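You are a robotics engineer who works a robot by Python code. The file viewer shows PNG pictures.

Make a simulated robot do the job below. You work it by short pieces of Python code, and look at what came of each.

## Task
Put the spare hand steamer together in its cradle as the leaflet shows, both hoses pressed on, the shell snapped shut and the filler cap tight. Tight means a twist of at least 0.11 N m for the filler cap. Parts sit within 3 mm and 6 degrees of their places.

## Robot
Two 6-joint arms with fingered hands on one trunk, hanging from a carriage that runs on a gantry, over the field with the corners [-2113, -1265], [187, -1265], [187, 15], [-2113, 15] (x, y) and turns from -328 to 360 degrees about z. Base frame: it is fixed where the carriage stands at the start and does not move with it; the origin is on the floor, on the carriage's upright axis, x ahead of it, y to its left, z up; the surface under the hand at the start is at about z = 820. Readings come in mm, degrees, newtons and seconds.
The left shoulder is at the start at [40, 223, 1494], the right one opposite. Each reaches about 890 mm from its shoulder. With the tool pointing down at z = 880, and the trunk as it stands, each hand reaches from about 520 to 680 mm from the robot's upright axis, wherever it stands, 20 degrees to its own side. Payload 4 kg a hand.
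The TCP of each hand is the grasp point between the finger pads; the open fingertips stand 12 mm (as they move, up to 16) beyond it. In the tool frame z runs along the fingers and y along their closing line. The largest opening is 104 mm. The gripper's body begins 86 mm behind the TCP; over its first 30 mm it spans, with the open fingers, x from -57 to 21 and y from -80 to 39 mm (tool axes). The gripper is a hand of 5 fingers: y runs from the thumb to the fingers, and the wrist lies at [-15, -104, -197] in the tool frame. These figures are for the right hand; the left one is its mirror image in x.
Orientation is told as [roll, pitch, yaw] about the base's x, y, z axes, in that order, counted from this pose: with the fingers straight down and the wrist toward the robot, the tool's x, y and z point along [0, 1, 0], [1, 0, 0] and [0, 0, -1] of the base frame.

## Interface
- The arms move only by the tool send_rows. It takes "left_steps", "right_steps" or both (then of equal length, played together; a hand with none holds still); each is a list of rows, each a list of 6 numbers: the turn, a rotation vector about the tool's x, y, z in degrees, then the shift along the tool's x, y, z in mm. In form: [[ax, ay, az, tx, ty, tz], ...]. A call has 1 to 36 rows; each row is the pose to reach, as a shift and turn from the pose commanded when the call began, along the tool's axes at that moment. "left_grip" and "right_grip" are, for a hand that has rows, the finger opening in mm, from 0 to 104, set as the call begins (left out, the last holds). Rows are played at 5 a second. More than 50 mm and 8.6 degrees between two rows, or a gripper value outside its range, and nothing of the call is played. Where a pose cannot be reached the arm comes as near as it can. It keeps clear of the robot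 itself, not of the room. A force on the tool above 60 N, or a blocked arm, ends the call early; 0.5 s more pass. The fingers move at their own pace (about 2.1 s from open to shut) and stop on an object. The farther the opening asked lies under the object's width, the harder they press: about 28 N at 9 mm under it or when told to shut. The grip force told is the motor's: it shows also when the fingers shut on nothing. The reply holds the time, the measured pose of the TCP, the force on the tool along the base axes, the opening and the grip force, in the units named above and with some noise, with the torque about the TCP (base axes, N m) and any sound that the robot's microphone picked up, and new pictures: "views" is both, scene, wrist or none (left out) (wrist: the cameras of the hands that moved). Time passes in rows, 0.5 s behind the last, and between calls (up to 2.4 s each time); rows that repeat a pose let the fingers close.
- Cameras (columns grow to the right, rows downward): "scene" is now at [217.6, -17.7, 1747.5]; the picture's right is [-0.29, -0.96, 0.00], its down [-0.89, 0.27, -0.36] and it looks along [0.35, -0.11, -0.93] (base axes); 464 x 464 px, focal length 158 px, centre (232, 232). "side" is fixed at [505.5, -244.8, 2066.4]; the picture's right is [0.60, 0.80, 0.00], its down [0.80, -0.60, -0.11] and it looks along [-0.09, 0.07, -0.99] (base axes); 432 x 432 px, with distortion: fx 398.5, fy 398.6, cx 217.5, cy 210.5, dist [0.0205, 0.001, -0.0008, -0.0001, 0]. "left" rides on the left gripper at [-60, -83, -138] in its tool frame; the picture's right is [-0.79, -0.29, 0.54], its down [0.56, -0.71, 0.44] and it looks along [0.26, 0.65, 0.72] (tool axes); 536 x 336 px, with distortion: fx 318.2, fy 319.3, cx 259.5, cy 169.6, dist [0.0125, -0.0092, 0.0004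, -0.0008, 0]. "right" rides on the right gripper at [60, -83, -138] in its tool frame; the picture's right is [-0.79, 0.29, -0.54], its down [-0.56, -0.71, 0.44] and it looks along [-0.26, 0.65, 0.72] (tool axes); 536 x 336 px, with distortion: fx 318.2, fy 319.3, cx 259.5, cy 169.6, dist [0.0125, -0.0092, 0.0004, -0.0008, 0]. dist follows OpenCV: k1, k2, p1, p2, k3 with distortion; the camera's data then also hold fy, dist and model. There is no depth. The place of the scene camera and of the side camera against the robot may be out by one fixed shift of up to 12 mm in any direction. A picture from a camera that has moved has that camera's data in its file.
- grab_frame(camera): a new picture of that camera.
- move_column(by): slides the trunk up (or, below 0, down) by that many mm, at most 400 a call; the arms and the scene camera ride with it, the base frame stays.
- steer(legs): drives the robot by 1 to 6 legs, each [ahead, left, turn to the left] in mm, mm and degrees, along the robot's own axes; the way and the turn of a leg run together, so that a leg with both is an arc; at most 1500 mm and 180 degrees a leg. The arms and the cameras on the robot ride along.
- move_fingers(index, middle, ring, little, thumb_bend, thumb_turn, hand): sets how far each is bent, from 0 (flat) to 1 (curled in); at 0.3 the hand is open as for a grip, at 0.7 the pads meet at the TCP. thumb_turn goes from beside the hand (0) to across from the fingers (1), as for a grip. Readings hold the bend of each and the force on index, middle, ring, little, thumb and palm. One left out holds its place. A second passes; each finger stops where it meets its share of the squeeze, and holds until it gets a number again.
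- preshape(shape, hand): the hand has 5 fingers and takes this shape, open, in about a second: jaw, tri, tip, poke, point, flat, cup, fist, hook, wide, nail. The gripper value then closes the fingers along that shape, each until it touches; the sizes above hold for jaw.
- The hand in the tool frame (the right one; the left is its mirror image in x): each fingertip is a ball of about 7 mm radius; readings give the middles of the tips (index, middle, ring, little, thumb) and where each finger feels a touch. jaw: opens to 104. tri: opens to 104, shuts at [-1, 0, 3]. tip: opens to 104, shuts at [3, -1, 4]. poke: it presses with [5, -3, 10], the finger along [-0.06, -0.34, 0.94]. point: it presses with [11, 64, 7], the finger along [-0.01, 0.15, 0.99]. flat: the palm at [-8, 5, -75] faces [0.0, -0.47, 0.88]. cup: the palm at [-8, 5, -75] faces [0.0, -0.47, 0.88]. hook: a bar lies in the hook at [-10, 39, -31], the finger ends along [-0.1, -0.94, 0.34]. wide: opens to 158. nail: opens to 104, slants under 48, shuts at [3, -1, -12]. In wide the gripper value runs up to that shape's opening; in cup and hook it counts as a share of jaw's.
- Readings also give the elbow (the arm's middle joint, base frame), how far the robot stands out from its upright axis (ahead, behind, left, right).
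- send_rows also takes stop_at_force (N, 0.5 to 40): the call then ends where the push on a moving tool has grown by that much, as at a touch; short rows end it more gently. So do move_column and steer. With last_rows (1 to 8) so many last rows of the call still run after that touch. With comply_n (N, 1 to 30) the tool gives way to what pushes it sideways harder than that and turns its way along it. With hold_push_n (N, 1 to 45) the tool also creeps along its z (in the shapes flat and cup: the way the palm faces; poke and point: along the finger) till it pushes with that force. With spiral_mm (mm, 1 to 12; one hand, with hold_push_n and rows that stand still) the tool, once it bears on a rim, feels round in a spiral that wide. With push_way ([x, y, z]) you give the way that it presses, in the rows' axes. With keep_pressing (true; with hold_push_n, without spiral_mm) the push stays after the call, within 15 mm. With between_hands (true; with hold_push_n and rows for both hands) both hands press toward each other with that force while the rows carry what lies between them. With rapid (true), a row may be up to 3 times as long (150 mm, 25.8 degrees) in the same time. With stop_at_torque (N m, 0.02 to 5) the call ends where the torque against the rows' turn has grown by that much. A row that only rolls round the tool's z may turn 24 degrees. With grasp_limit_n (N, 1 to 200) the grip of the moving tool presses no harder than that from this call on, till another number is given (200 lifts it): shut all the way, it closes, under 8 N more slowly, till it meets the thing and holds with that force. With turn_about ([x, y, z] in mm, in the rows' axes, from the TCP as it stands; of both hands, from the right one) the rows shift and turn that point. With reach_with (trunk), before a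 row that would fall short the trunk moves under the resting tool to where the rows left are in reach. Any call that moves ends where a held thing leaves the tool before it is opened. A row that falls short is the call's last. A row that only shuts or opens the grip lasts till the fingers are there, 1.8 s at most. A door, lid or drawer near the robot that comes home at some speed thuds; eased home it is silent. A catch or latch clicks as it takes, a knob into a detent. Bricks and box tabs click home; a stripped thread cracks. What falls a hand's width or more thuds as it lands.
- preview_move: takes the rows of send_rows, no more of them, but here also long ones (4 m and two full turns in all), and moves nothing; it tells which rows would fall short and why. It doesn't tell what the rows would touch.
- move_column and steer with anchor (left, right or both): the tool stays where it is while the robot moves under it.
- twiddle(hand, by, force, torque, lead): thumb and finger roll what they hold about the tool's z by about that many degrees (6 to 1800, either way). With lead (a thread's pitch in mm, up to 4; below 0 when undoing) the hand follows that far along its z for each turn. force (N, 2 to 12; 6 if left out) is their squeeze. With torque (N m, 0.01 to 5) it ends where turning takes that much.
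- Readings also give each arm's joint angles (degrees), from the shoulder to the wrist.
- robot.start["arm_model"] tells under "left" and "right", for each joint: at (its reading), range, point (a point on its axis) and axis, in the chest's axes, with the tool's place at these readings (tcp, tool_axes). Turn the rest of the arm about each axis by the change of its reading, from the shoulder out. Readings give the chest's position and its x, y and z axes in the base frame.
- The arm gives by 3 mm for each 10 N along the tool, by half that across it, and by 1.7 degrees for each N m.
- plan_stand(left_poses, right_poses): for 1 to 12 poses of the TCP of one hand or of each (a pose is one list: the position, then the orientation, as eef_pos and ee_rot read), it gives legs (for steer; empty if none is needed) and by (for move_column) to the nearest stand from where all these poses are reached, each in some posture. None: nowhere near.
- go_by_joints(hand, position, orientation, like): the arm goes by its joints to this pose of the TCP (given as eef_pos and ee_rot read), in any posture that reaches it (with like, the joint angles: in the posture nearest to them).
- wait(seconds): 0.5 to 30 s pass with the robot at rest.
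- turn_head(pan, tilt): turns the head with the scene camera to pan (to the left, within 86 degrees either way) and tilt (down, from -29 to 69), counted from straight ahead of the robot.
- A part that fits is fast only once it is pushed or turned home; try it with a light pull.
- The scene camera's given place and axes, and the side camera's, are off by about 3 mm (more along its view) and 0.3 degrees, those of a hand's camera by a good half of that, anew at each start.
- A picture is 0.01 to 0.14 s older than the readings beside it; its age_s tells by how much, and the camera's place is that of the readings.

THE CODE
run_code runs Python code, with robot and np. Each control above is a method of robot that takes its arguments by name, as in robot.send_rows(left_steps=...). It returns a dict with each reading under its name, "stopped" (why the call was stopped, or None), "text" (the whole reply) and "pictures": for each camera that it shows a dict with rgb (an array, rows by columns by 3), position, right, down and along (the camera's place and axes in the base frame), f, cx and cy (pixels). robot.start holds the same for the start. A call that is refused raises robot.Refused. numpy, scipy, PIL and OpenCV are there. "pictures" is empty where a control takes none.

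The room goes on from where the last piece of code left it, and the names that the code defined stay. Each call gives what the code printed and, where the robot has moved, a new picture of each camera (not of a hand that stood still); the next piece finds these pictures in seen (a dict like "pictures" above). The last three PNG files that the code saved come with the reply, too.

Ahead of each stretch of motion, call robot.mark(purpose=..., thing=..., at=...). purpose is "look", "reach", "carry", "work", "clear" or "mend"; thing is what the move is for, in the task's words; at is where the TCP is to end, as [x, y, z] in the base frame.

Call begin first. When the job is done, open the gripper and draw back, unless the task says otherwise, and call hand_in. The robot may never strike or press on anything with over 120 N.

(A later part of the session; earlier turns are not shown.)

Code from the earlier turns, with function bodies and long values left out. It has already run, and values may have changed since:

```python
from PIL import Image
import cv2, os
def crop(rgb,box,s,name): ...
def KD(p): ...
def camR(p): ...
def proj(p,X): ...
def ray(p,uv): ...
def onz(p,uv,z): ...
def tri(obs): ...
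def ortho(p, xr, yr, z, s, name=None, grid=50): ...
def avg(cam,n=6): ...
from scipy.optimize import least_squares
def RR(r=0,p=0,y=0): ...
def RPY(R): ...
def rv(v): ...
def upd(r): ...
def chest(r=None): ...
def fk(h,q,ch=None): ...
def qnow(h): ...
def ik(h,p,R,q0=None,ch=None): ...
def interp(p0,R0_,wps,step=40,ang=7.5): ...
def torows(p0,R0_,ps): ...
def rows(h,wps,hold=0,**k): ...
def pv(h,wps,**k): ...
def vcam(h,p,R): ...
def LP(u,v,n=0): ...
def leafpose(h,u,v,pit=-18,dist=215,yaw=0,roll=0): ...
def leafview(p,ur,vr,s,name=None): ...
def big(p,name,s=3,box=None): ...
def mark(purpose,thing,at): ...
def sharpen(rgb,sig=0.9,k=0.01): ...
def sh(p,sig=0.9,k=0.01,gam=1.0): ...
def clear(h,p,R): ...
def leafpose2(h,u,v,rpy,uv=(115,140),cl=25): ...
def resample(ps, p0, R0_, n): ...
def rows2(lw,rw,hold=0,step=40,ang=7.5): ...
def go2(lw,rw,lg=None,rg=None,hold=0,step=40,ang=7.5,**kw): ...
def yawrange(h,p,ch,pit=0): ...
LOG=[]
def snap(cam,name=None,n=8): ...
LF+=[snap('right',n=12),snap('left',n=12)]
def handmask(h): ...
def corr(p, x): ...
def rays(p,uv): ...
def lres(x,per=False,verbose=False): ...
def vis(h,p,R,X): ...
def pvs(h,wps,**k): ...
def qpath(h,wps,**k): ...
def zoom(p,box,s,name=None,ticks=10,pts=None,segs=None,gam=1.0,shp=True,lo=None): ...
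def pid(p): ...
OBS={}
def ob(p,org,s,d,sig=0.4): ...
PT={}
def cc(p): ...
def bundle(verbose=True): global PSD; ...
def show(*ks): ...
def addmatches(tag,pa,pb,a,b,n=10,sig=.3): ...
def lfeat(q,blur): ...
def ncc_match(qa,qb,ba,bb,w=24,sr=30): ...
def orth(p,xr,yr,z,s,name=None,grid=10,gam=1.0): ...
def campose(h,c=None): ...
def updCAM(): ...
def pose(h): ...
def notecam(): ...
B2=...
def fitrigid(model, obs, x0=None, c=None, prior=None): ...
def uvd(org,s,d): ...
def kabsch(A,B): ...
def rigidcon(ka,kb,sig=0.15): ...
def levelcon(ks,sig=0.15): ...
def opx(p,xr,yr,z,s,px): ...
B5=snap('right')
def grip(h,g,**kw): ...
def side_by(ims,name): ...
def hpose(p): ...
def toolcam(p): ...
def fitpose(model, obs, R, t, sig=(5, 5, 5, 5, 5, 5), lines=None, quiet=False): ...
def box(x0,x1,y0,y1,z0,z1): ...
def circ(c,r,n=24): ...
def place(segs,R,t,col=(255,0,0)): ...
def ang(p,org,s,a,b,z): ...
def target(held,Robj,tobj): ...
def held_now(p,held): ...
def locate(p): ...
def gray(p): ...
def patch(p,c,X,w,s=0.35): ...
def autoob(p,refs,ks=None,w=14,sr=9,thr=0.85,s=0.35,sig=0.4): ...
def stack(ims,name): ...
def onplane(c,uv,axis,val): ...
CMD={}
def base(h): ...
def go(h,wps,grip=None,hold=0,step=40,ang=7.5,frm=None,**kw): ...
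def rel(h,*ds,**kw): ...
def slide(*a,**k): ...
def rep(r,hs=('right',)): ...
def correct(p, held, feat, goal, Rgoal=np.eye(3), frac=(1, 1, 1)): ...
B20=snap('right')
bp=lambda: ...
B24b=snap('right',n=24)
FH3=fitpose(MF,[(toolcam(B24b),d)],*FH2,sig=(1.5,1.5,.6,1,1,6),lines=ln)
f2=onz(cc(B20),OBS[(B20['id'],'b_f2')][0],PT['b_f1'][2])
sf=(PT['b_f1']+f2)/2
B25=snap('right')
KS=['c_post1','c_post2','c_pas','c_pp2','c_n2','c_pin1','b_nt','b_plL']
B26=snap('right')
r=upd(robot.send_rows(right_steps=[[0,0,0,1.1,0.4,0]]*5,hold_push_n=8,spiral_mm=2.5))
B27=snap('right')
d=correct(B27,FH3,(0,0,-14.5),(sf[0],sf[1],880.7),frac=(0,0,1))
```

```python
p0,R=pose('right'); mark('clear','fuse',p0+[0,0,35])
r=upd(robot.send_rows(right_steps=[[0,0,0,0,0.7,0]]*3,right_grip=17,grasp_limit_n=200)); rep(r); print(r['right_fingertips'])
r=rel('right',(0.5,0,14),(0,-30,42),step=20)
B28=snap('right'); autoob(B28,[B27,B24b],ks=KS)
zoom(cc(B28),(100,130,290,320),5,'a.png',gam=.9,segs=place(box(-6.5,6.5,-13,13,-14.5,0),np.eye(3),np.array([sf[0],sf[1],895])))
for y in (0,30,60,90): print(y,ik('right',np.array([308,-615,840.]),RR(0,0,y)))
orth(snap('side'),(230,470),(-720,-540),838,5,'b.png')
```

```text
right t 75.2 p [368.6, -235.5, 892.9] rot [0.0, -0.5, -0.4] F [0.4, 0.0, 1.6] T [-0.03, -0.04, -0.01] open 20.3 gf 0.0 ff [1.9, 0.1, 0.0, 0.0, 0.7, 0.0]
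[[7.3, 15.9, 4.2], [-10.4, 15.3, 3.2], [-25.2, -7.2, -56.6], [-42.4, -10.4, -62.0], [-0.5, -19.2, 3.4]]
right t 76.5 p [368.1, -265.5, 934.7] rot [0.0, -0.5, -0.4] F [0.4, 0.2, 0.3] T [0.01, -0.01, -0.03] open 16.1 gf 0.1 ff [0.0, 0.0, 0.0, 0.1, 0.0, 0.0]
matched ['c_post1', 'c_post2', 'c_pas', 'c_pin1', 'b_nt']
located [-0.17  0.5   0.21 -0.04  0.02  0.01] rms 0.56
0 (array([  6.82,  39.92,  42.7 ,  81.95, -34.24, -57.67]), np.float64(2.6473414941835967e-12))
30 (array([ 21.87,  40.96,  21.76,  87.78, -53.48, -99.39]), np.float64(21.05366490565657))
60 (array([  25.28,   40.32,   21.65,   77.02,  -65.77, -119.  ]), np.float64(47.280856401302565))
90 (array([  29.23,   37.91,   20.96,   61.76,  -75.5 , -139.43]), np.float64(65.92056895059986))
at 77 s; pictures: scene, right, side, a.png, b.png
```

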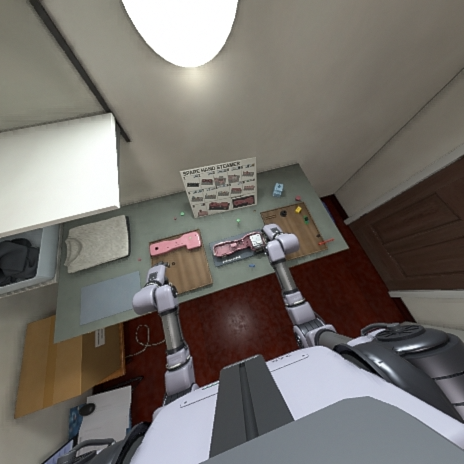

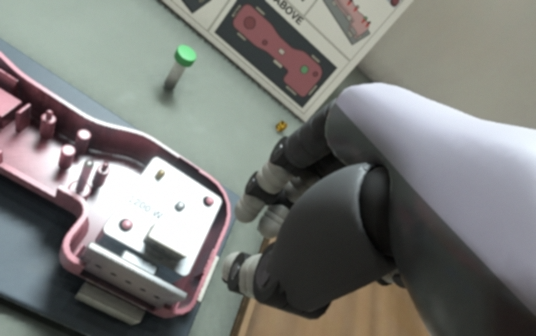

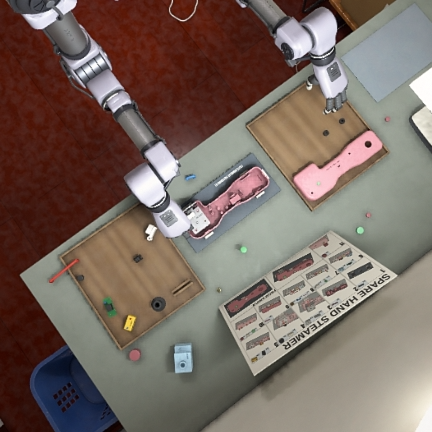

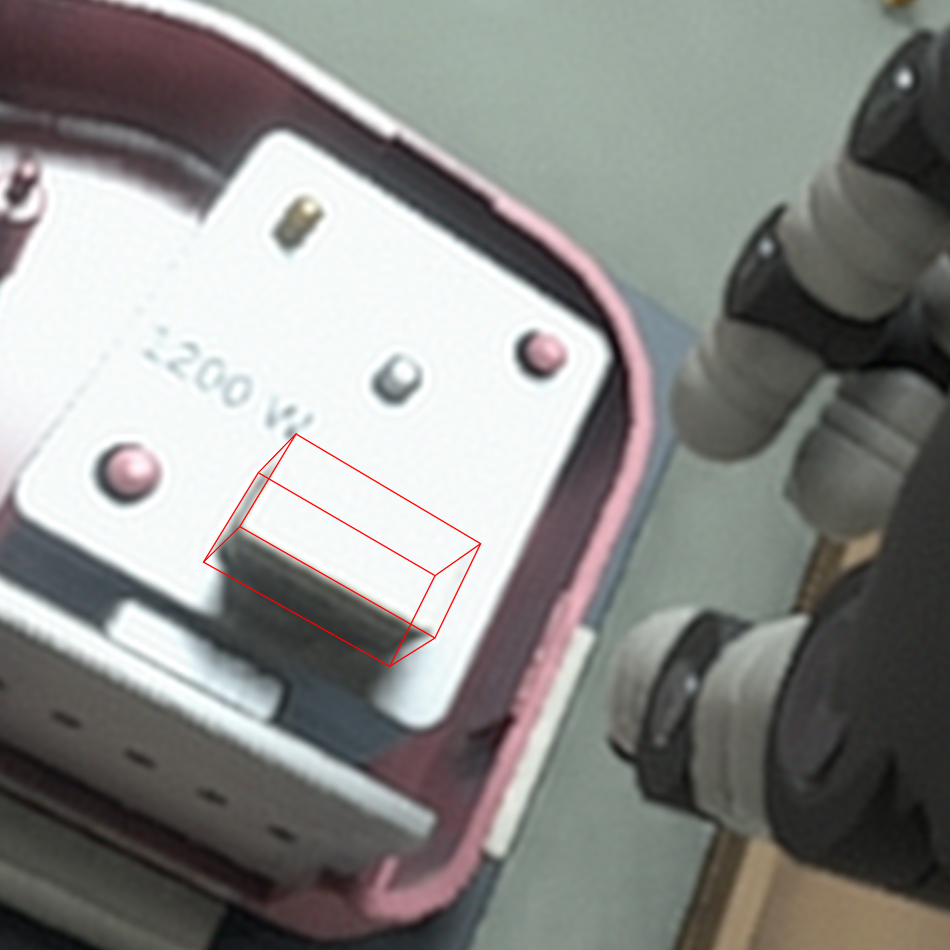

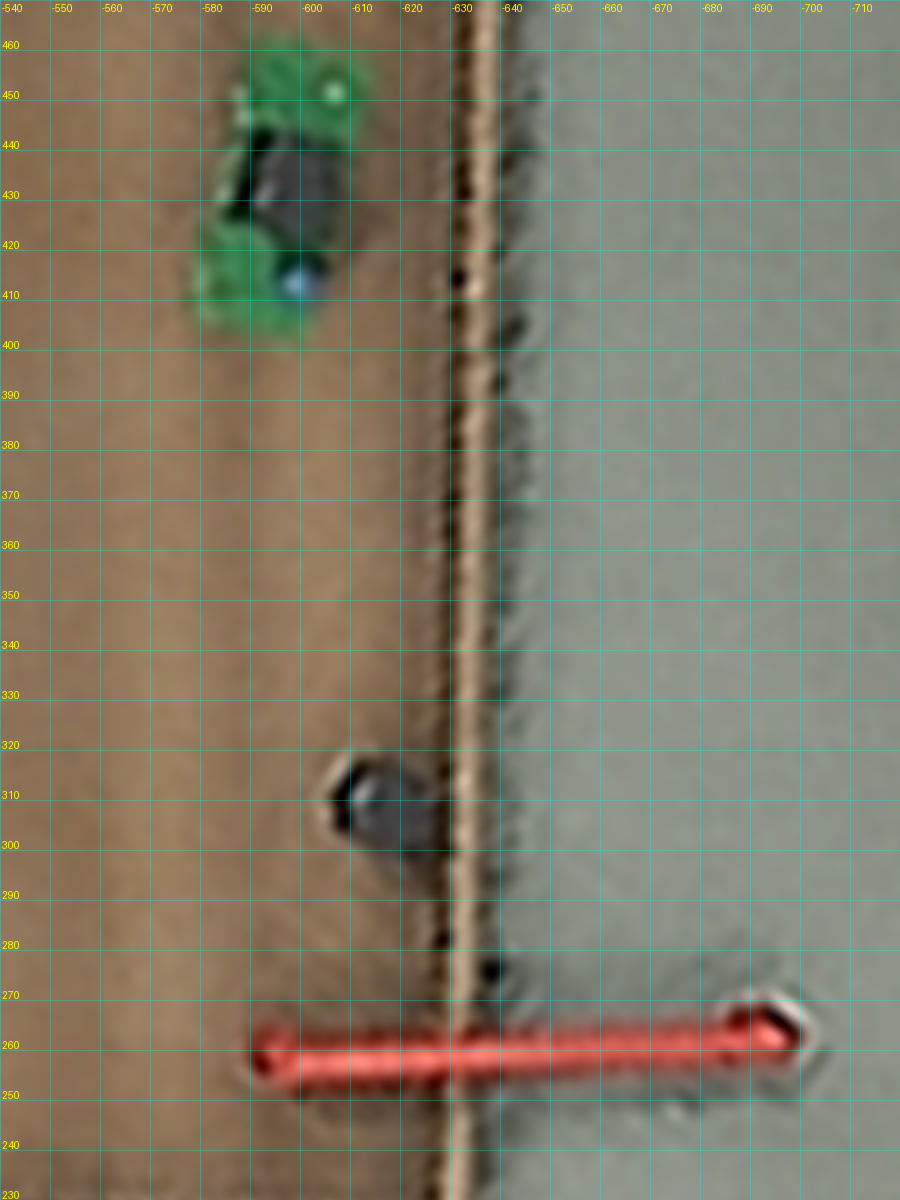

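```python
ob(B28,(100,130),5,dict(b_st=(400,371),c_pin2=(545,353),b_plR=(428,826)))
mark('reach','thermostat',[308,-617,840])
r=upd(robot.preshape(shape='tip',hand='right')); print(r['right_fingertips'])
w=[((335,-480,925),RR()),((305,-628,880),RR())]
r=go('right',w,grip=30); notecam(); print(r['right_fingertips'])
B29=snap('right'); zoom(B29,(100,100,330,336),5,'a.png',gam=.7)
```

```text
[[11.8, 57.4, 2.3], [-10.4, -3.6, -43.6], [-25.2, -7.2, -56.6], [-42.4, -10.4, -62.0], [0.0, -59.2, 1.4]]
right t 80.1 p [307.2, -624.3, 876.2] rot [0.3, 0.0, 0.2] F [0.5, 0.4, -0.3] T [-0.01, -0.04, 0.01] open 27.5 gf 0.1 ff [0.0, 0.0, 0.0, 0.0, 0.1, 0.0]
[[6.7, 22.5, 3.9], [-9.5, -2.8, -46.8], [-26.0, -6.6, -54.9], [-41.7, -10.2, -61.3], [0.5, -23.3, 2.8]]
at 80 s; pictures: scene, right, side, a.png
```

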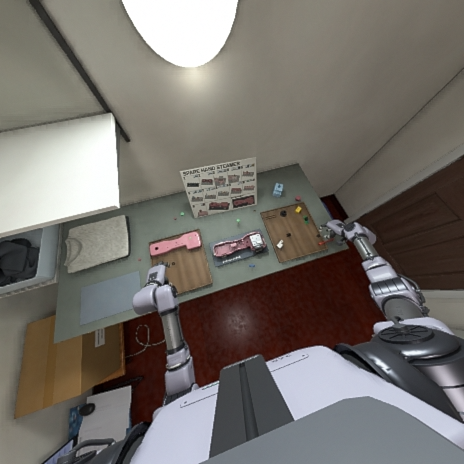

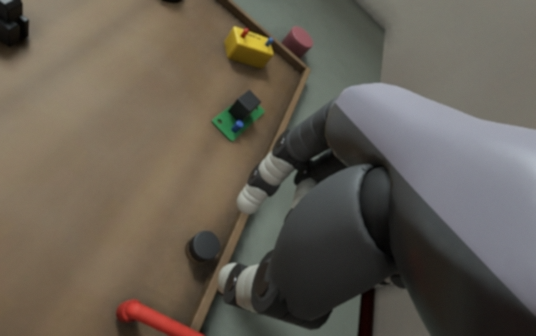

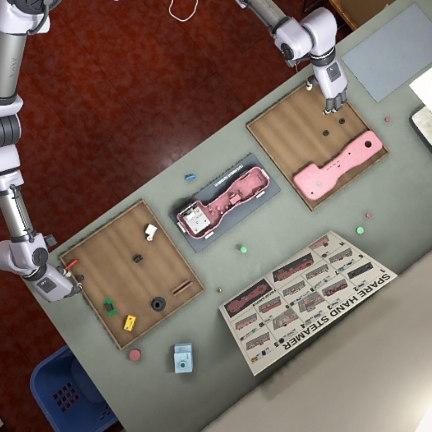

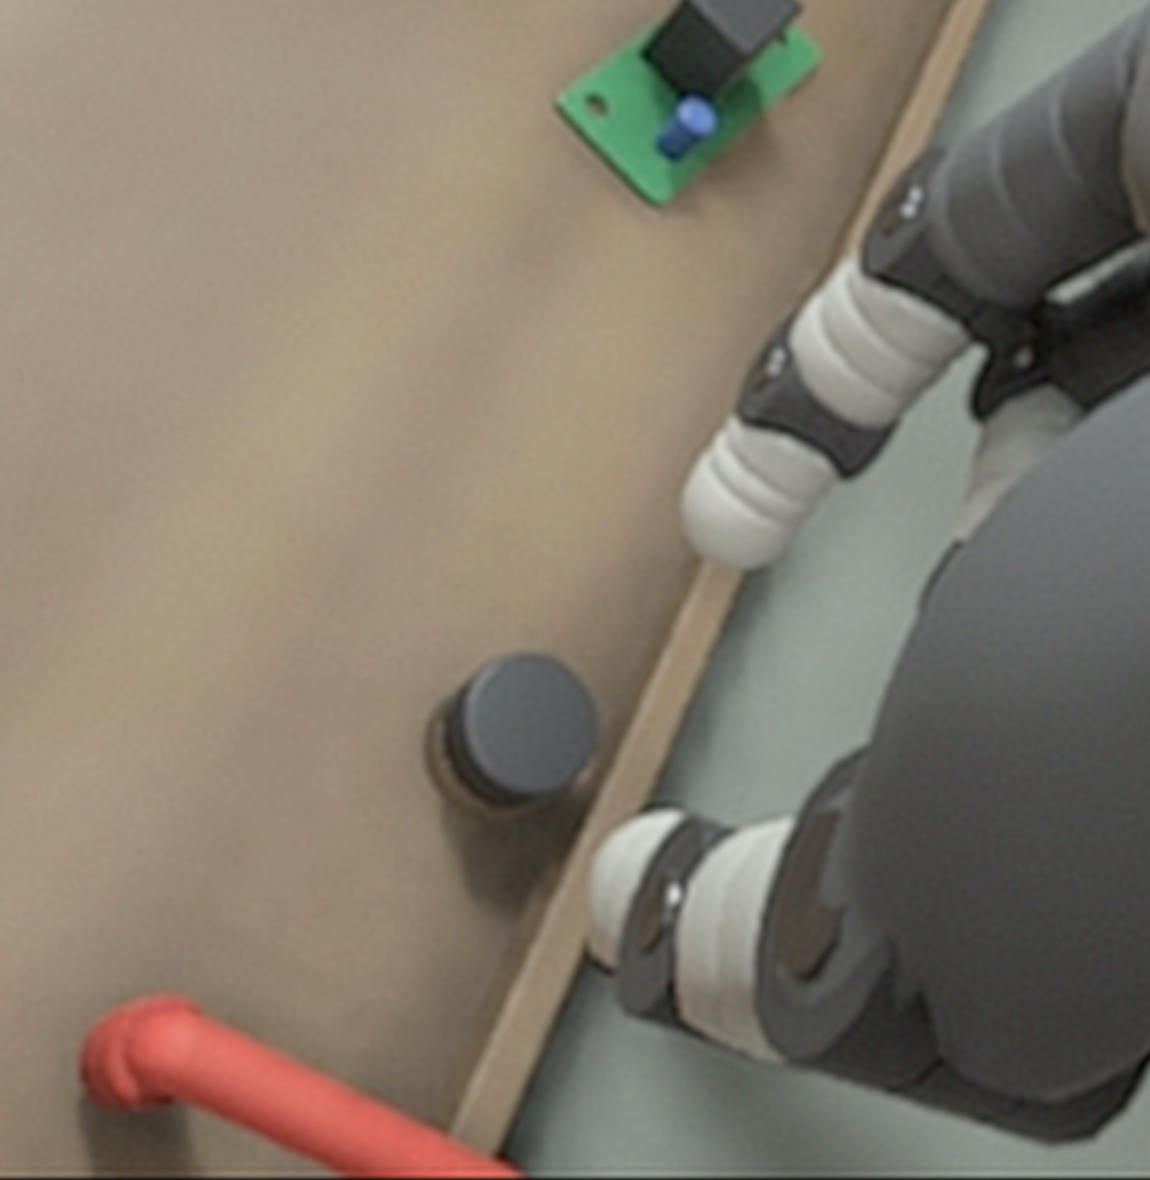

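```python
def fitcirc(c,uvs,z):
    Pp=np.array([onz(c,u,z)[:2] for u in uvs]); A=np.c_[2*Pp,np.ones(len(Pp))]; s=np.linalg.lstsq(A,(Pp**2).sum(1),rcond=None)[0]
    return np.r_[s[:2],z],np.sqrt(s[2]+s[0]**2+s[1]**2)
def edgecirc(p,c,X,r,sign=0,a0=0,a1=360,sr=1.5,it=2,fixr=None,ch=None):
    g=gray(p) if ch is None else ch
    for _ in range(it):
        an=np.radians(np.arange(a0,a1,6)); rs=np.arange(r-sr,r+sr,0.05); pts=[];wt=[]
        for a in an:
            Q=np.array(X)+np.c_[rs*np.cos(a),rs*np.sin(a),0*rs]; uv=proj(c,Q).astype(np.float32)
            v=cv2.remap(g,uv[None,:,0],uv[None,:,1],cv2.INTER_CUBIC)[0]; d=np.gradient(cv2.GaussianBlur(v[None],(0,0),4)[0])
            d=np.abs(d) if sign==0 else d*sign; j=d.argmax()
            if 2<j<len(rs)-3: pts.append(Q[j,:2]);wt.append(d[j])
        pts=np.array(pts)
        s=least_squares(lambda x:np.linalg.norm(pts-x[:2],axis=1)-(fixr or x[2]),[X[0],X[1],r],loss='cauchy',f_scale=.15)
        X=np.r_[s.x[:2],X[2]]; r=fixr or s.x[2]
    return X,round(r,2),len(pts),round(float(np.median(np.abs(s.fun))),2)
c=cc(B29); U=lambda L,o=(100,100),s=5:[np.array(o)+np.array(v)/s for v in L]
for z in (838,842): print(fitcirc(c,U([(530,652),(598,722),(540,796),(463,720),(480,672),(580,672),(485,778)]),z))
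for z in (825,828): print('base',fitcirc(c,U([(424,745),(440,700),(440,792),(480,812),(520,812)]),z))
sd6=LOG[-2]; print(sd6['cam'])
for z in (838,842): print(onz(cc(sd6),opx(cc(sd6),(230,470),(-720,-540),838,5,(400,808)),z))
```

```text
(array([ 312.54, -617.41,  838.  ]), np.float64(9.253279733566345))
(array([ 310.66, -616.3 ,  842.  ]), np.float64(9.049728547925392))
base (array([ 312.9 , -617.17,  825.  ]), np.float64(9.065889829355779))
base (array([ 311.57, -616.4 ,  828.  ]), np.float64(8.926297853326425))
side
[ 308.4 -620.   838. ]
[ 309.03 -618.76  842.  ]
at 80 s; pictures: none, as the robot has not moved
```

```python
print('rim',onz(c,U([(700,562)])[0],838),onz(c,U([(585,820)])[0],838))
ct=np.array([312.1,-617.1,839.]); Rg=RR(0,0,-14); pg=ct-Rg@[3.3,0,0]+[0,0,-1.8]
r=go('right',[(pg+[0,0,16],Rg,14),(pg,Rg,8)],grip=32,stop_at_force=5)
B30=snap('right'); t,R=hpose(B30)
X,rr,n,e=edgecirc(B30,cc(B30),ct,9.2,sr=2.5); print(X,rr,n,e,'in tool',R.T@(X-t))
zoom(cc(B30),(190,170,300,300),7,'a.png',gam=.6,segs=[(circ(X,rr),(255,0,0))])
```

```text
rim [ 345.81 -629.55  838.  ] [ 305.14 -628.75  838.  ]
STOPPED: stopped in row 4 (right hand): the force on the tool changed by as much as was asked; the commanded pose now l
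right t 82.6 p [310.5, -621.0, 837.8] rot [0.1, 0.4, -13.9] F [-0.1, 1.4, 1.8] T [0.01, -0.03, -0.01] open 30.5 gf 0.2 ff [0.9, 0.0, 0.1, 0.0, 0.0, 0.0]
[ 311.85 -618.27  839.  ] 9.07 60 0.2 in tool [ 2.44 -0.69  0.29]
at 83 s; pictures: scene, right, side, a.png
```

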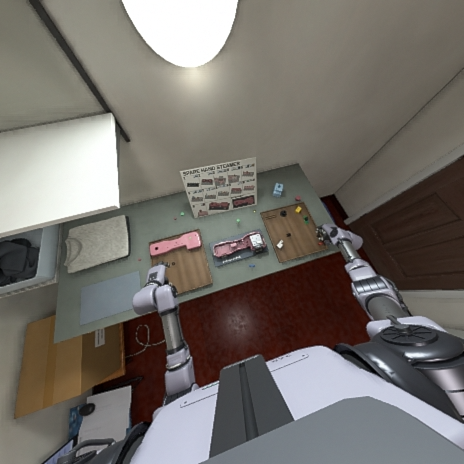

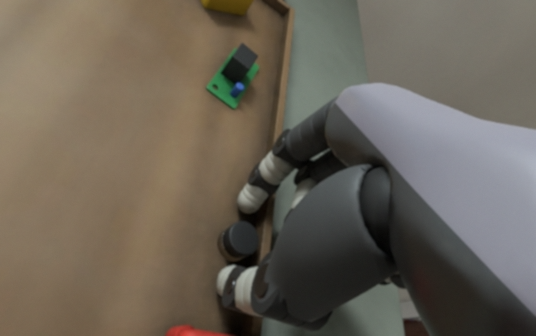

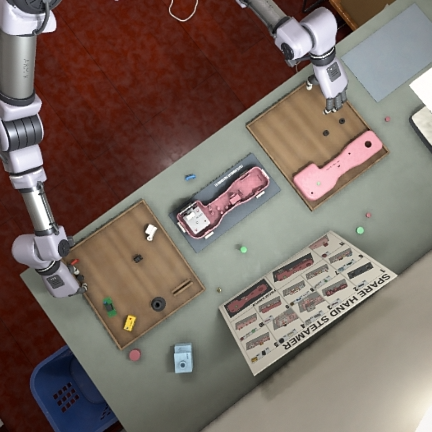

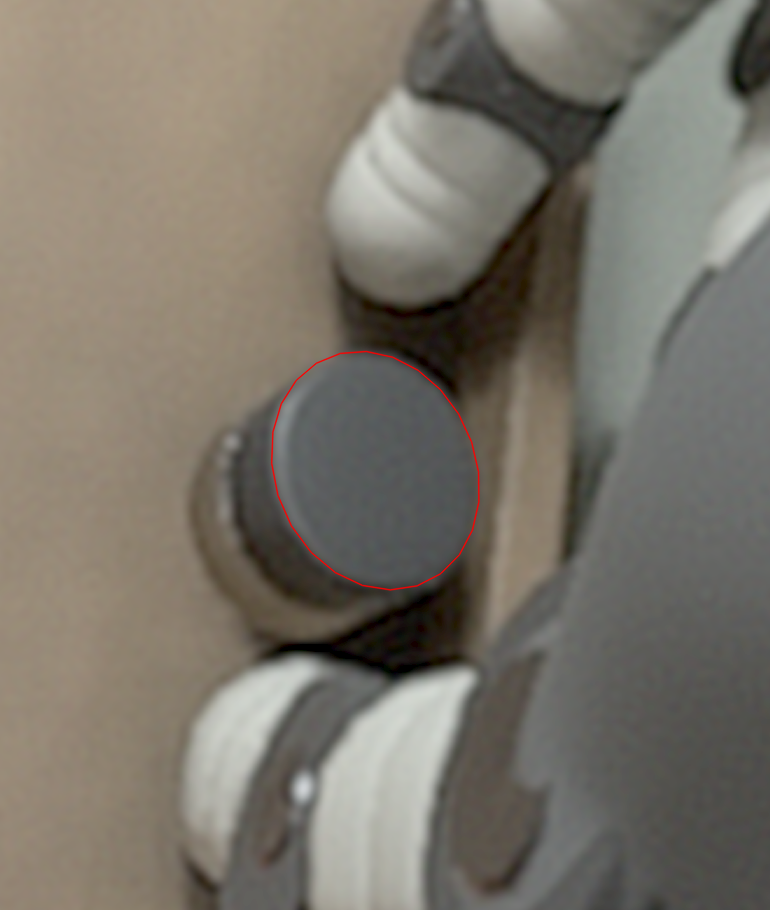

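```python
mark('work','thermostat',pg)
r=upd(robot.send_rows(right_steps=[[0,0,0,-0.4,0,-1.0]]*6,right_grip=0,grasp_limit_n=11)); rep(r); print(r['right_fingertips']); CMD.pop('right',None)
B31=snap('right'); t,R=hpose(B31)
X1,rr,n,e=edgecirc(B31,cc(B31),X,9.1,sr=2.5,it=3,fixr=9.1); print(X1,rr,n,e,'in tool',R.T@(X1-t))
zoom(cc(B31),(190,170,300,300),7,'a.png',gam=.6,segs=[(circ(X1,rr),(255,0,0))])
```

```text
right t 84.3 p [311.1, -622.2, 839.3] rot [0.1, 0.4, -13.9] F [0.0, -0.1, -0.2] T [-0.02, 0.01, 0.02] open 11.7 gf 9.9 ff [8.4, 0.0, 0.0, 0.0, 8.3, 0.1]
[[7.5, 12.4, 4.3], [-10.1, -3.3, -53.5], [-26.1, -7.2, -60.0], [-42.4, -10.6, -65.4], [-1.5, -13.3, 3.0]]
[ 311.89 -617.38  839.  ] 9.1 60 0.35 in tool [4.09 0.67 1.14]
at 84 s; pictures: scene, right, side, a.png
```

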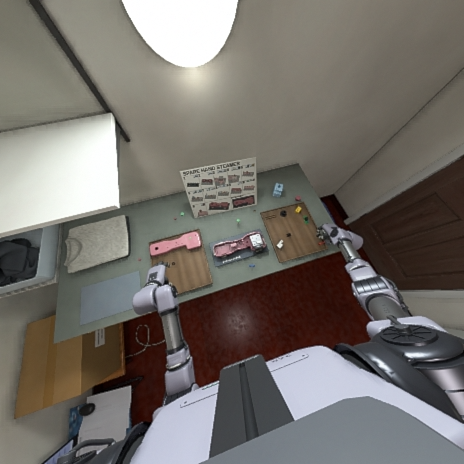

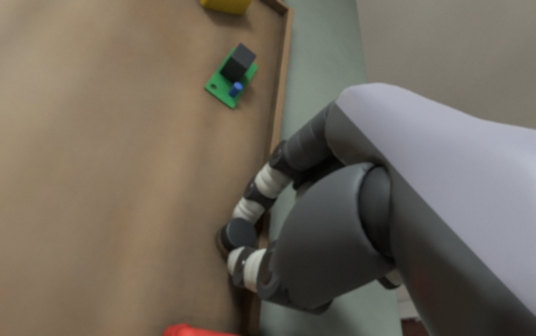

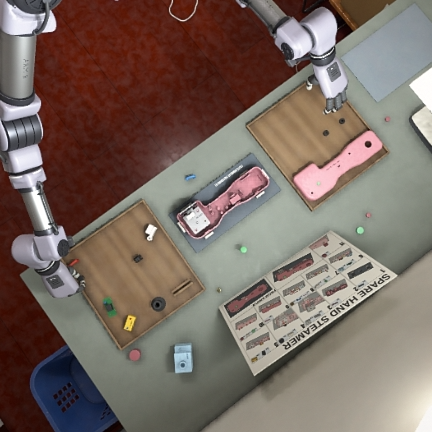

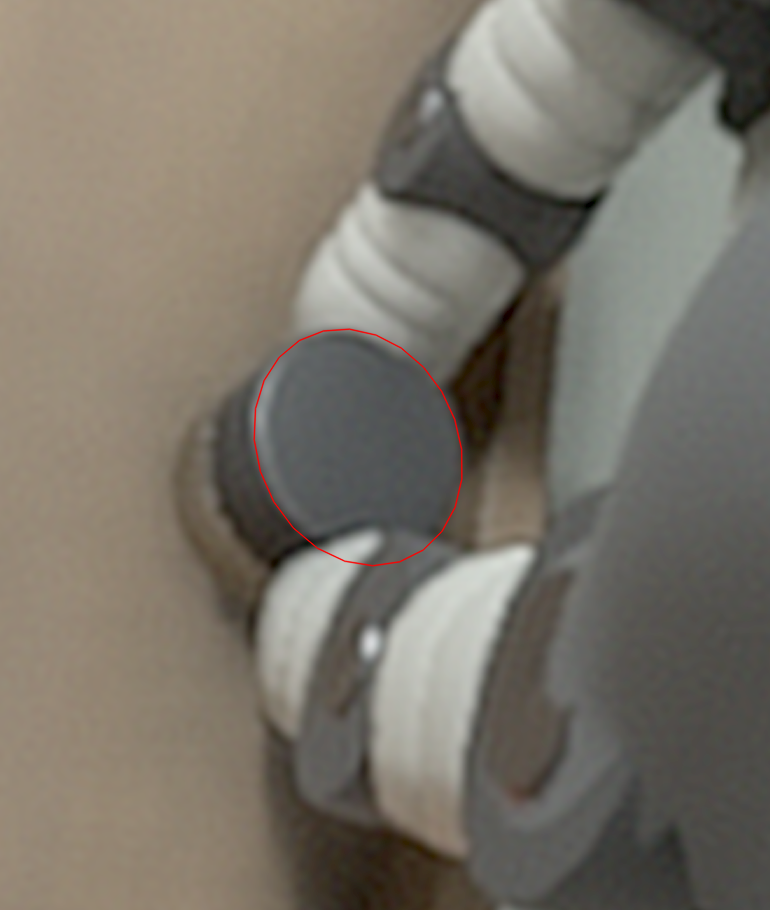

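```python
TH=(R.T@np.eye(3),R.T@(X1-t))
mark('carry','thermostat',[391,-233,895])
r=rel('right',(0,0,8),(0,1,16),(0,5,30),step=15); print(r['right_fingertips'])
B32=snap('right'); t,R=hpose(B32); Rn,tn=held_now(B32,TH)
X2,rr,n,e=edgecirc(B32,cc(B32),tn,9.1,sr=1.5,it=3,fixr=9.1); print(X2,rr,n,e,'in tool',R.T@(X2-t))
zoom(cc(B32),(190,170,300,300),7,'a.png',gam=.6,segs=[(circ(tn,9.1),(255,0,0)),(circ(tn-[0,0,13],9.1),(255,255,0))])
```

```text
right t 85.4 p [311.6, -614.4, 869.3] rot [0.0, 0.4, -13.9] F [0.6, -0.5, -0.1] T [-0.01, 0.01, 0.05] open 11.1 gf 9.6 ff [8.7, 0.0, 0.0, 0.0, 8.7, 0.0]
[[7.5, 12.4, 4.3], [-9.9, -2.2, -57.9], [-26.6, -4.8, -65.7], [-43.6, -8.0, -70.7], [-1.5, -13.3, 3.0]]
[ 311.26 -610.89  870.85] 9.1 60 0.22 in tool [4.62 0.66 1.14]
at 85 s; pictures: scene, right, side, a.png
```

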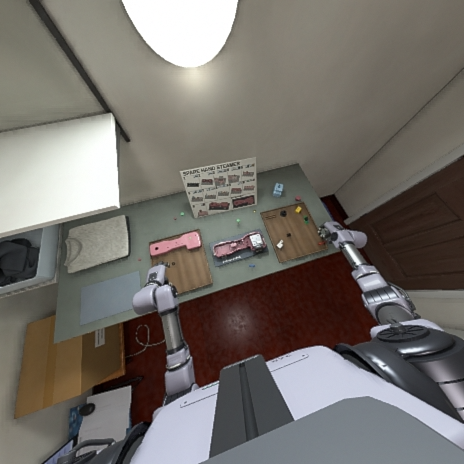

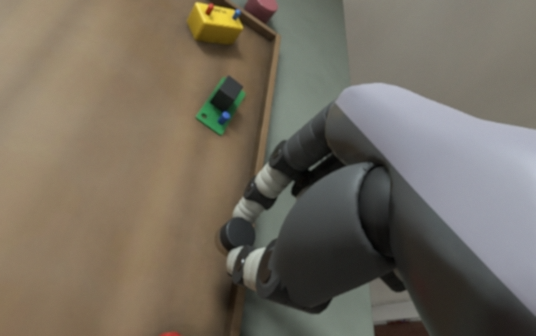

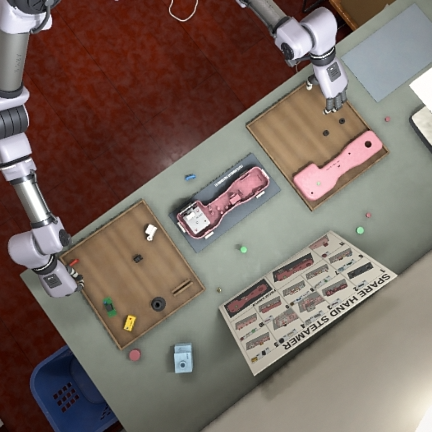

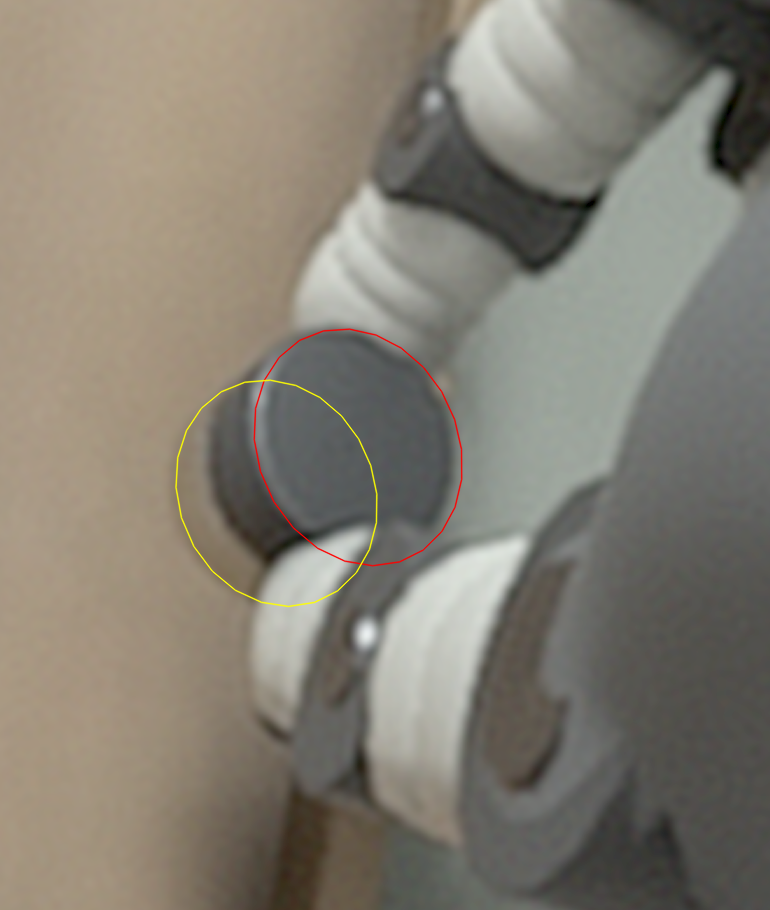

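```python
bundle(False); show('b_','c_pin')
TH=(TH[0],R.T@(X2-t)); sS=PT['b_st']
Rt=RR(0,0,72); pt=np.array([sS[0],sS[1],907])-Rt@TH[1]
w=[((335,-520,905),RR(0,0,5)),((375,-320,922),RR(0,0,50)),(pt+[0,-10,8],RR(0,0,68)),(pt,Rt,12)]
print(pvs('right',w))
r=go('right',w)
B33=snap('right'); t,R=hpose(B33); Rn,tn=held_now(B33,TH)
autoob(B33,[B20,B5],ks=['c_post1','c_post2','c_pin1','c_piv','c_pas','c_pbs','b_nt','c_pp2','b_plL','b_plR','c_n2'],thr=.8); Rn,tn=held_now(B33,TH)
zoom(cc(B33),(90,110,310,330),6,'a.png',gam=.7,pts=bp(),segs=[(circ(tn,9.1),(255,0,0)),(circ(tn-[0,0,13],9.1),(255,255,0))])
```

```text
c_pin1 [ 362.9 -211.7  884.5] [0.2 0.2 1.3]
c_pin2 [ 407.1 -249.7  884.2] [0.3 0.3 1.3]
b_nt [ 402.1 -211.1  889.1] [0.3 0.3 1.3]
b_f1 [ 364.9 -230.1  884.2] [0.3 0.3 1.3]
b_plL [ 340.  -201.6  893.5] [0.3 0.3 1.3]
b_st [ 391.6 -232.8  884.4] [0.3 0.3 1.4]
b_plR [ 340.6 -259.8  892.1] [0.3 0.3 1.3]
every row is in reach
right t 88.6 p [397.0, -233.9, 907.0] rot [-0.1, 0.1, 71.9] F [0.9, 0.7, 0.2] T [-0.01, 0.02, 0.02] open 11.5 gf 10.8 ff [9.5, 0.0, 0.0, 0.0, 9.3, 0.1]
matched ['c_post1', 'c_post2', 'c_pin1', 'c_pas', 'c_pp2', 'c_n2']
located [ 0.47  1.15  0.34 -0.04  0.01 -0.03] rms 0.56
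at 89 s; pictures: scene, right, side, a.png
```

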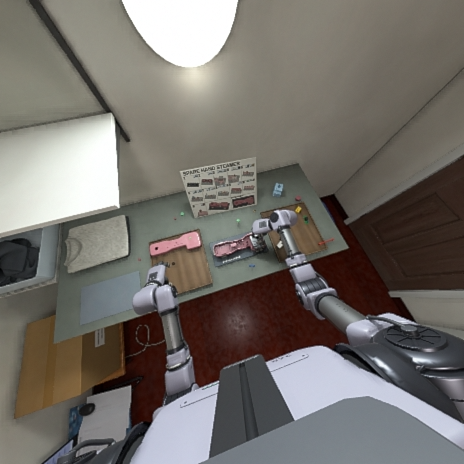

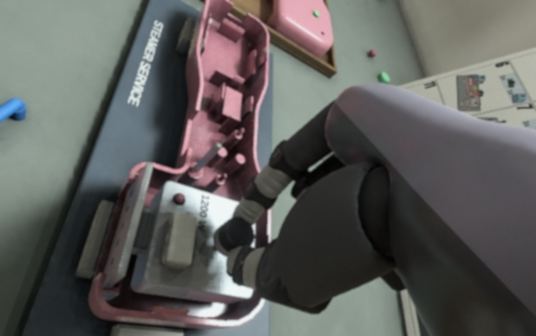

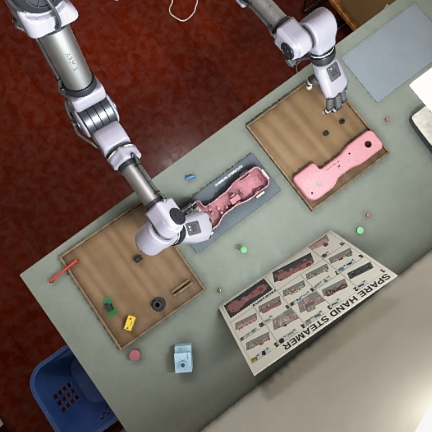

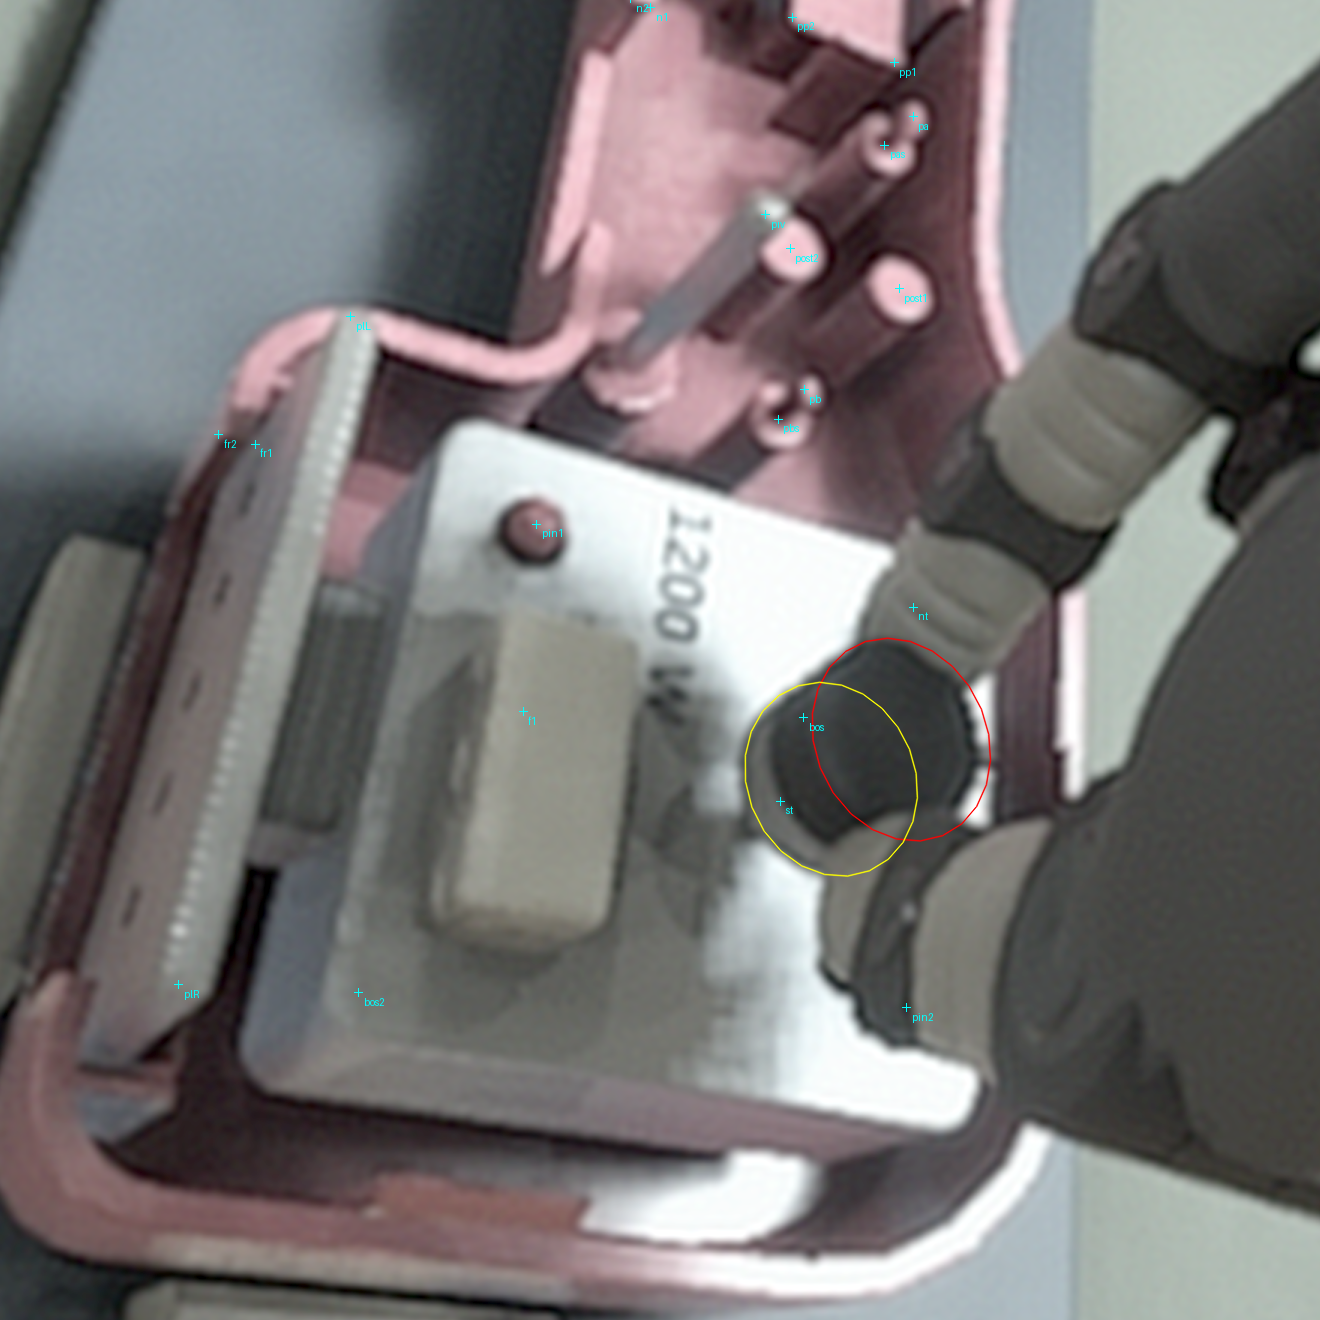

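```python
TH2=(TH[0],TH[1]+[0.3,-0.1,0])
d=correct(B33,TH2,(0,0,-13),(sS[0],sS[1],888),frac=(0,0,0))
r=rel('right',d[:3]*[0.8,0.8,1],d[:3]*[0.8,0.8,1]+[0,0,-9],step=3,stop_at_force=3)
B34=snap('right'); K2=['c_post1','c_post2','c_pin1','c_piv','c_pas','c_pbs','c_pp2','c_n2']; autoob(B34,[B33],ks=K2)
d=correct(B34,TH2,(0,0,-13),(sS[0],sS[1],880.7),frac=(0,0,0))
Rn,tn=held_now(B34,TH2); zoom(cc(B34),(190,170,300,300),6,'a.png',gam=.6,segs=[(circ(tn,9.1),(255,0,0)),(circ(tn-[0,0,13],9.1),(255,255,0))])
```

```text
part point [ 391.67 -233.    894.35] turn [ 0.  0. -0.] shift [-0.11  0.2  -6.35]
STOPPED: stopped in row 6 (right hand): the force on the tool changed by as much as was asked; the commanded pose now l
right t 90.4 p [398.1, -234.4, 897.4] rot [-0.3, 0.0, 71.8] F [-0.6, 0.0, -0.1] T [-0.03, 0.02, 0.01] open 11.6 gf 11.0 ff [10.4, 0.0, 0.0, 0.0, 9.5, 0.1]
matched ['c_post1', 'c_post2', 'c_pin1', 'c_pas', 'c_pp2', 'c_n2']
located [-0.06  0.44  0.06  0.   -0.04 -0.04] rms 0.53
part point [ 393.59 -232.48  882.55] turn [ 0.  0. -0.] shift [-2.04 -0.32 -1.85]
at 90 s; pictures: scene, right, side, a.png
```

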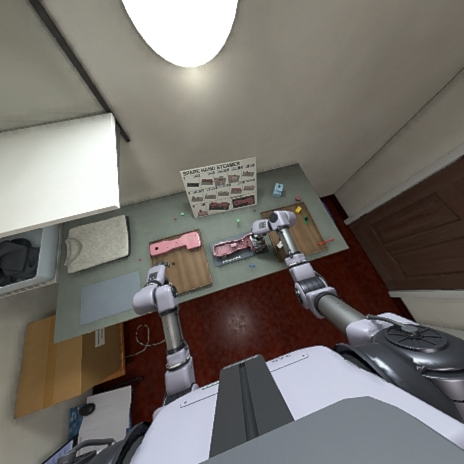

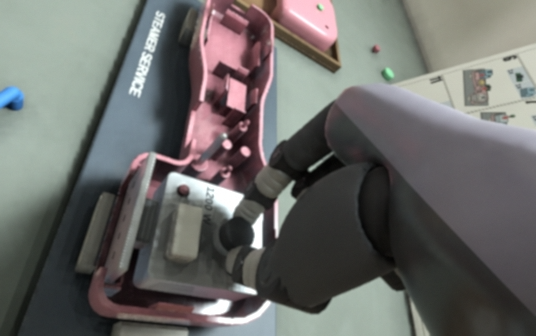

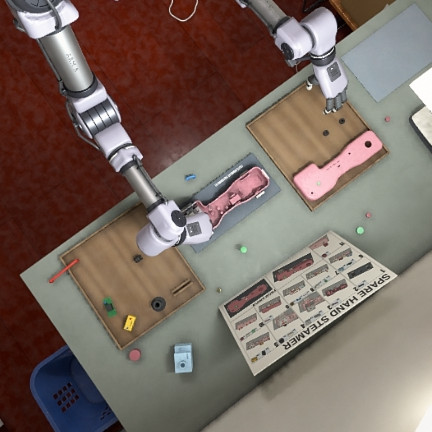

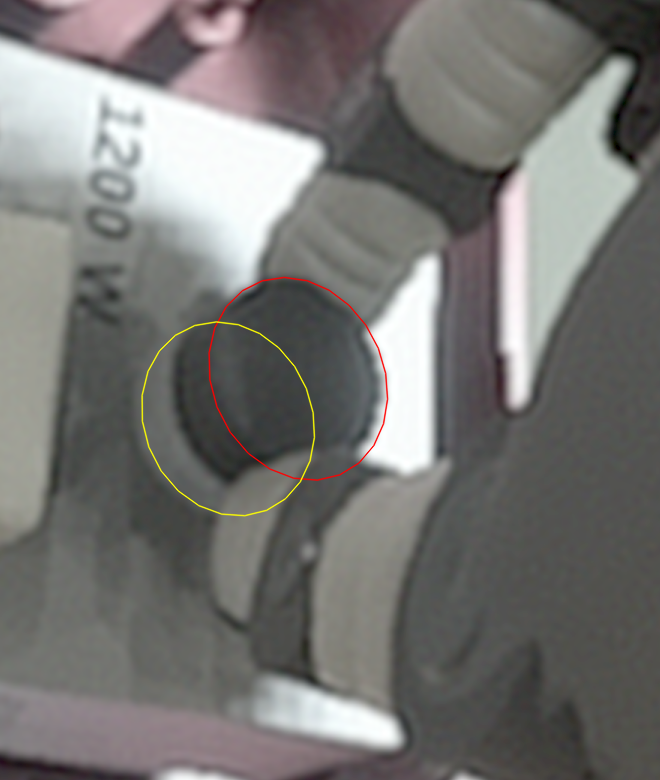

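```python
def seat(h,dbase,push=8,spiral=2.5,n=5,**kw):
    R=pose(h)[1]; dt=R.T@np.array(dbase,float)
    a={h+'_steps':[[0,0,0,*map(float,dt)]]*n}
    if spiral: kw['spiral_mm']=spiral
    r=upd(robot.send_rows(**a,hold_push_n=push,**kw)); rep(r,(h,)); CMD.pop(h,None); return r
mark('work','thermostat',pose('right')[0]+[-2,0,-3])
r=seat('right',(-1.8,-0.3,0))
B35=snap('right'); autoob(B35,[B34,B33],ks=K2)
d=correct(B35,TH2,(0,0,-13),(sS[0],sS[1],880.7),frac=(0,0,0))
Rn,tn=held_now(B35,TH2); zoom(cc(B35),(190,170,300,300),6,'a.png',gam=.6,segs=[(circ(tn,9.1),(255,0,0)),(circ(tn-[0,0,13],9.1),(255,255,0))])
```

```text
STOPPED: stopped in row 5 (right hand): it sank and bears again, or is held from two sides; the commanded pose is now t
right t 92.4 p [397.4, -234.7, 892.7] rot [-0.3, -0.1, 71.8] F [-0.4, 0.4, 1.9] T [0.02, -0.01, -0.01] open 12.0 gf 11.1 ff [10.6, 0.0, 0.1, 0.0, 9.7, 0.0]
  | the right tool went since the first touch: [0.8, 0.4, 0.1] / heard: snap
matched ['c_post1', 'c_post2', 'c_pin1', 'c_pas', 'c_pp2', 'c_n2']
located [-0.29  0.71  0.1  -0.02 -0.07 -0.04] rms 0.62
part point [ 392.71 -232.93  879.07] turn [ 0.  0. -0.] shift [-1.16  0.13  1.63]
at 92 s; pictures: scene, right, side, a.png
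```

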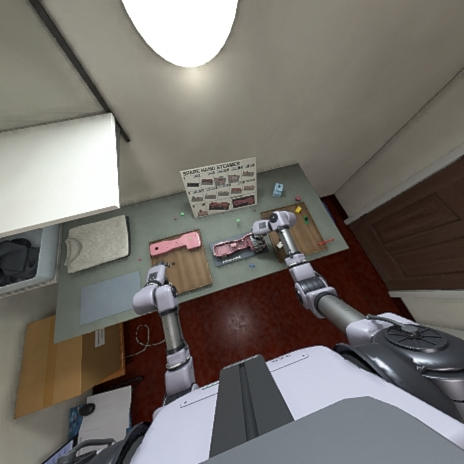

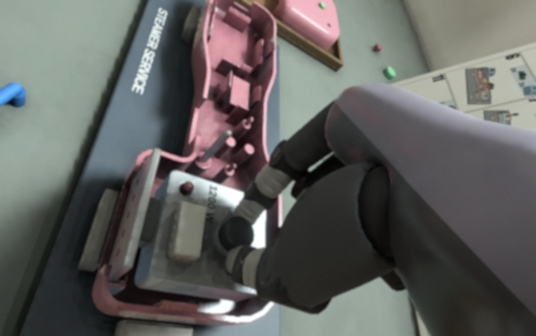

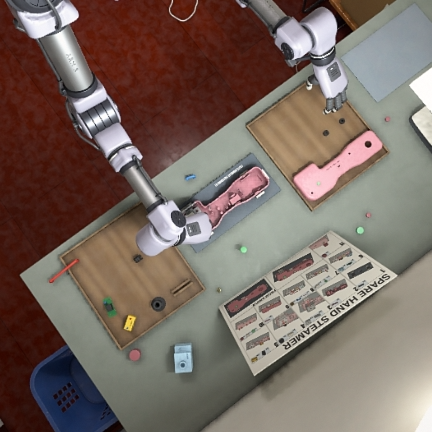

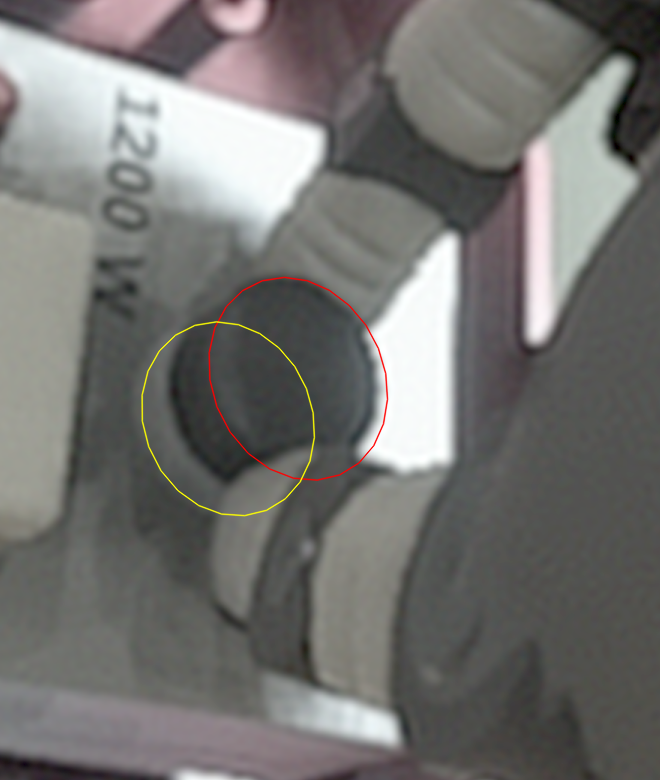

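```python
def release(h,g,n=3,d=(0,0,0)):
    R=pose(h)[1]; dt=list(map(float,R.T@np.array(d,float)))
    r=upd(robot.send_rows(**{h+'_steps':[[0,0,0]+dt]*n,h+'_grip':float(g)},grasp_limit_n=200)); rep(r,(h,)); return r
p0,R=pose('right'); mark('clear','thermostat',p0+[0,0,35])
release('right',25)
r=rel('right',(0,0,14),(3,-25,40),step=20)
B36=snap('right'); autoob(B36,[B33,B35],ks=K2)
a=zoom(cc(B36),(90,110,310,330),3.5,gam=.8,segs=[(circ([sS[0],sS[1],893.7],9.1),(255,0,0))])
b=zoom(B2,(45,190,90,240),14,lo=(0,110)); c=zoom(B29,(0,0,40,55),14,lo=(0,110))
side_by([a,b,c],'a.png')
g=np.array(leafview(sh(LF[5],.9,.006),(360,386),(252,274),36)).astype(float); g2=np.array(leafview(sh(LF[0],.9,.006),(360,386),(252,274),36)).astype(float)
side_by([Image.fromarray(np.clip((x-20)*2.4,0,255).astype(np.uint8)) for x in (g,g2)],'b.png')
```

```text
right t 94.3 p [396.7, -235.2, 891.9] rot [-0.3, -0.1, 71.8] F [0.4, -0.2, -0.2] T [-0.05, 0.0, -0.04] open 24.9 gf 0.0 ff [2.1, 0.0, 0.0, 0.0, 0.0, 0.0]
right t 95.4 p [400.5, -261.1, 932.2] rot [-0.3, -0.1, 71.8] F [-1.0, 0.7, -0.7] T [-0.02, 0.01, -0.01] open 24.2 gf 0.0 ff [0.0, 0.0, 0.0, 0.0, 0.0, 0.0]
matched ['c_post1', 'c_post2', 'c_pin1', 'c_pas', 'c_pp2', 'c_n2']
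located [ 1.01  0.24  0.3  -0.    0.05 -0.02] rms 0.6
at 95 s; pictures: scene, right, side, a.png, b.png
```

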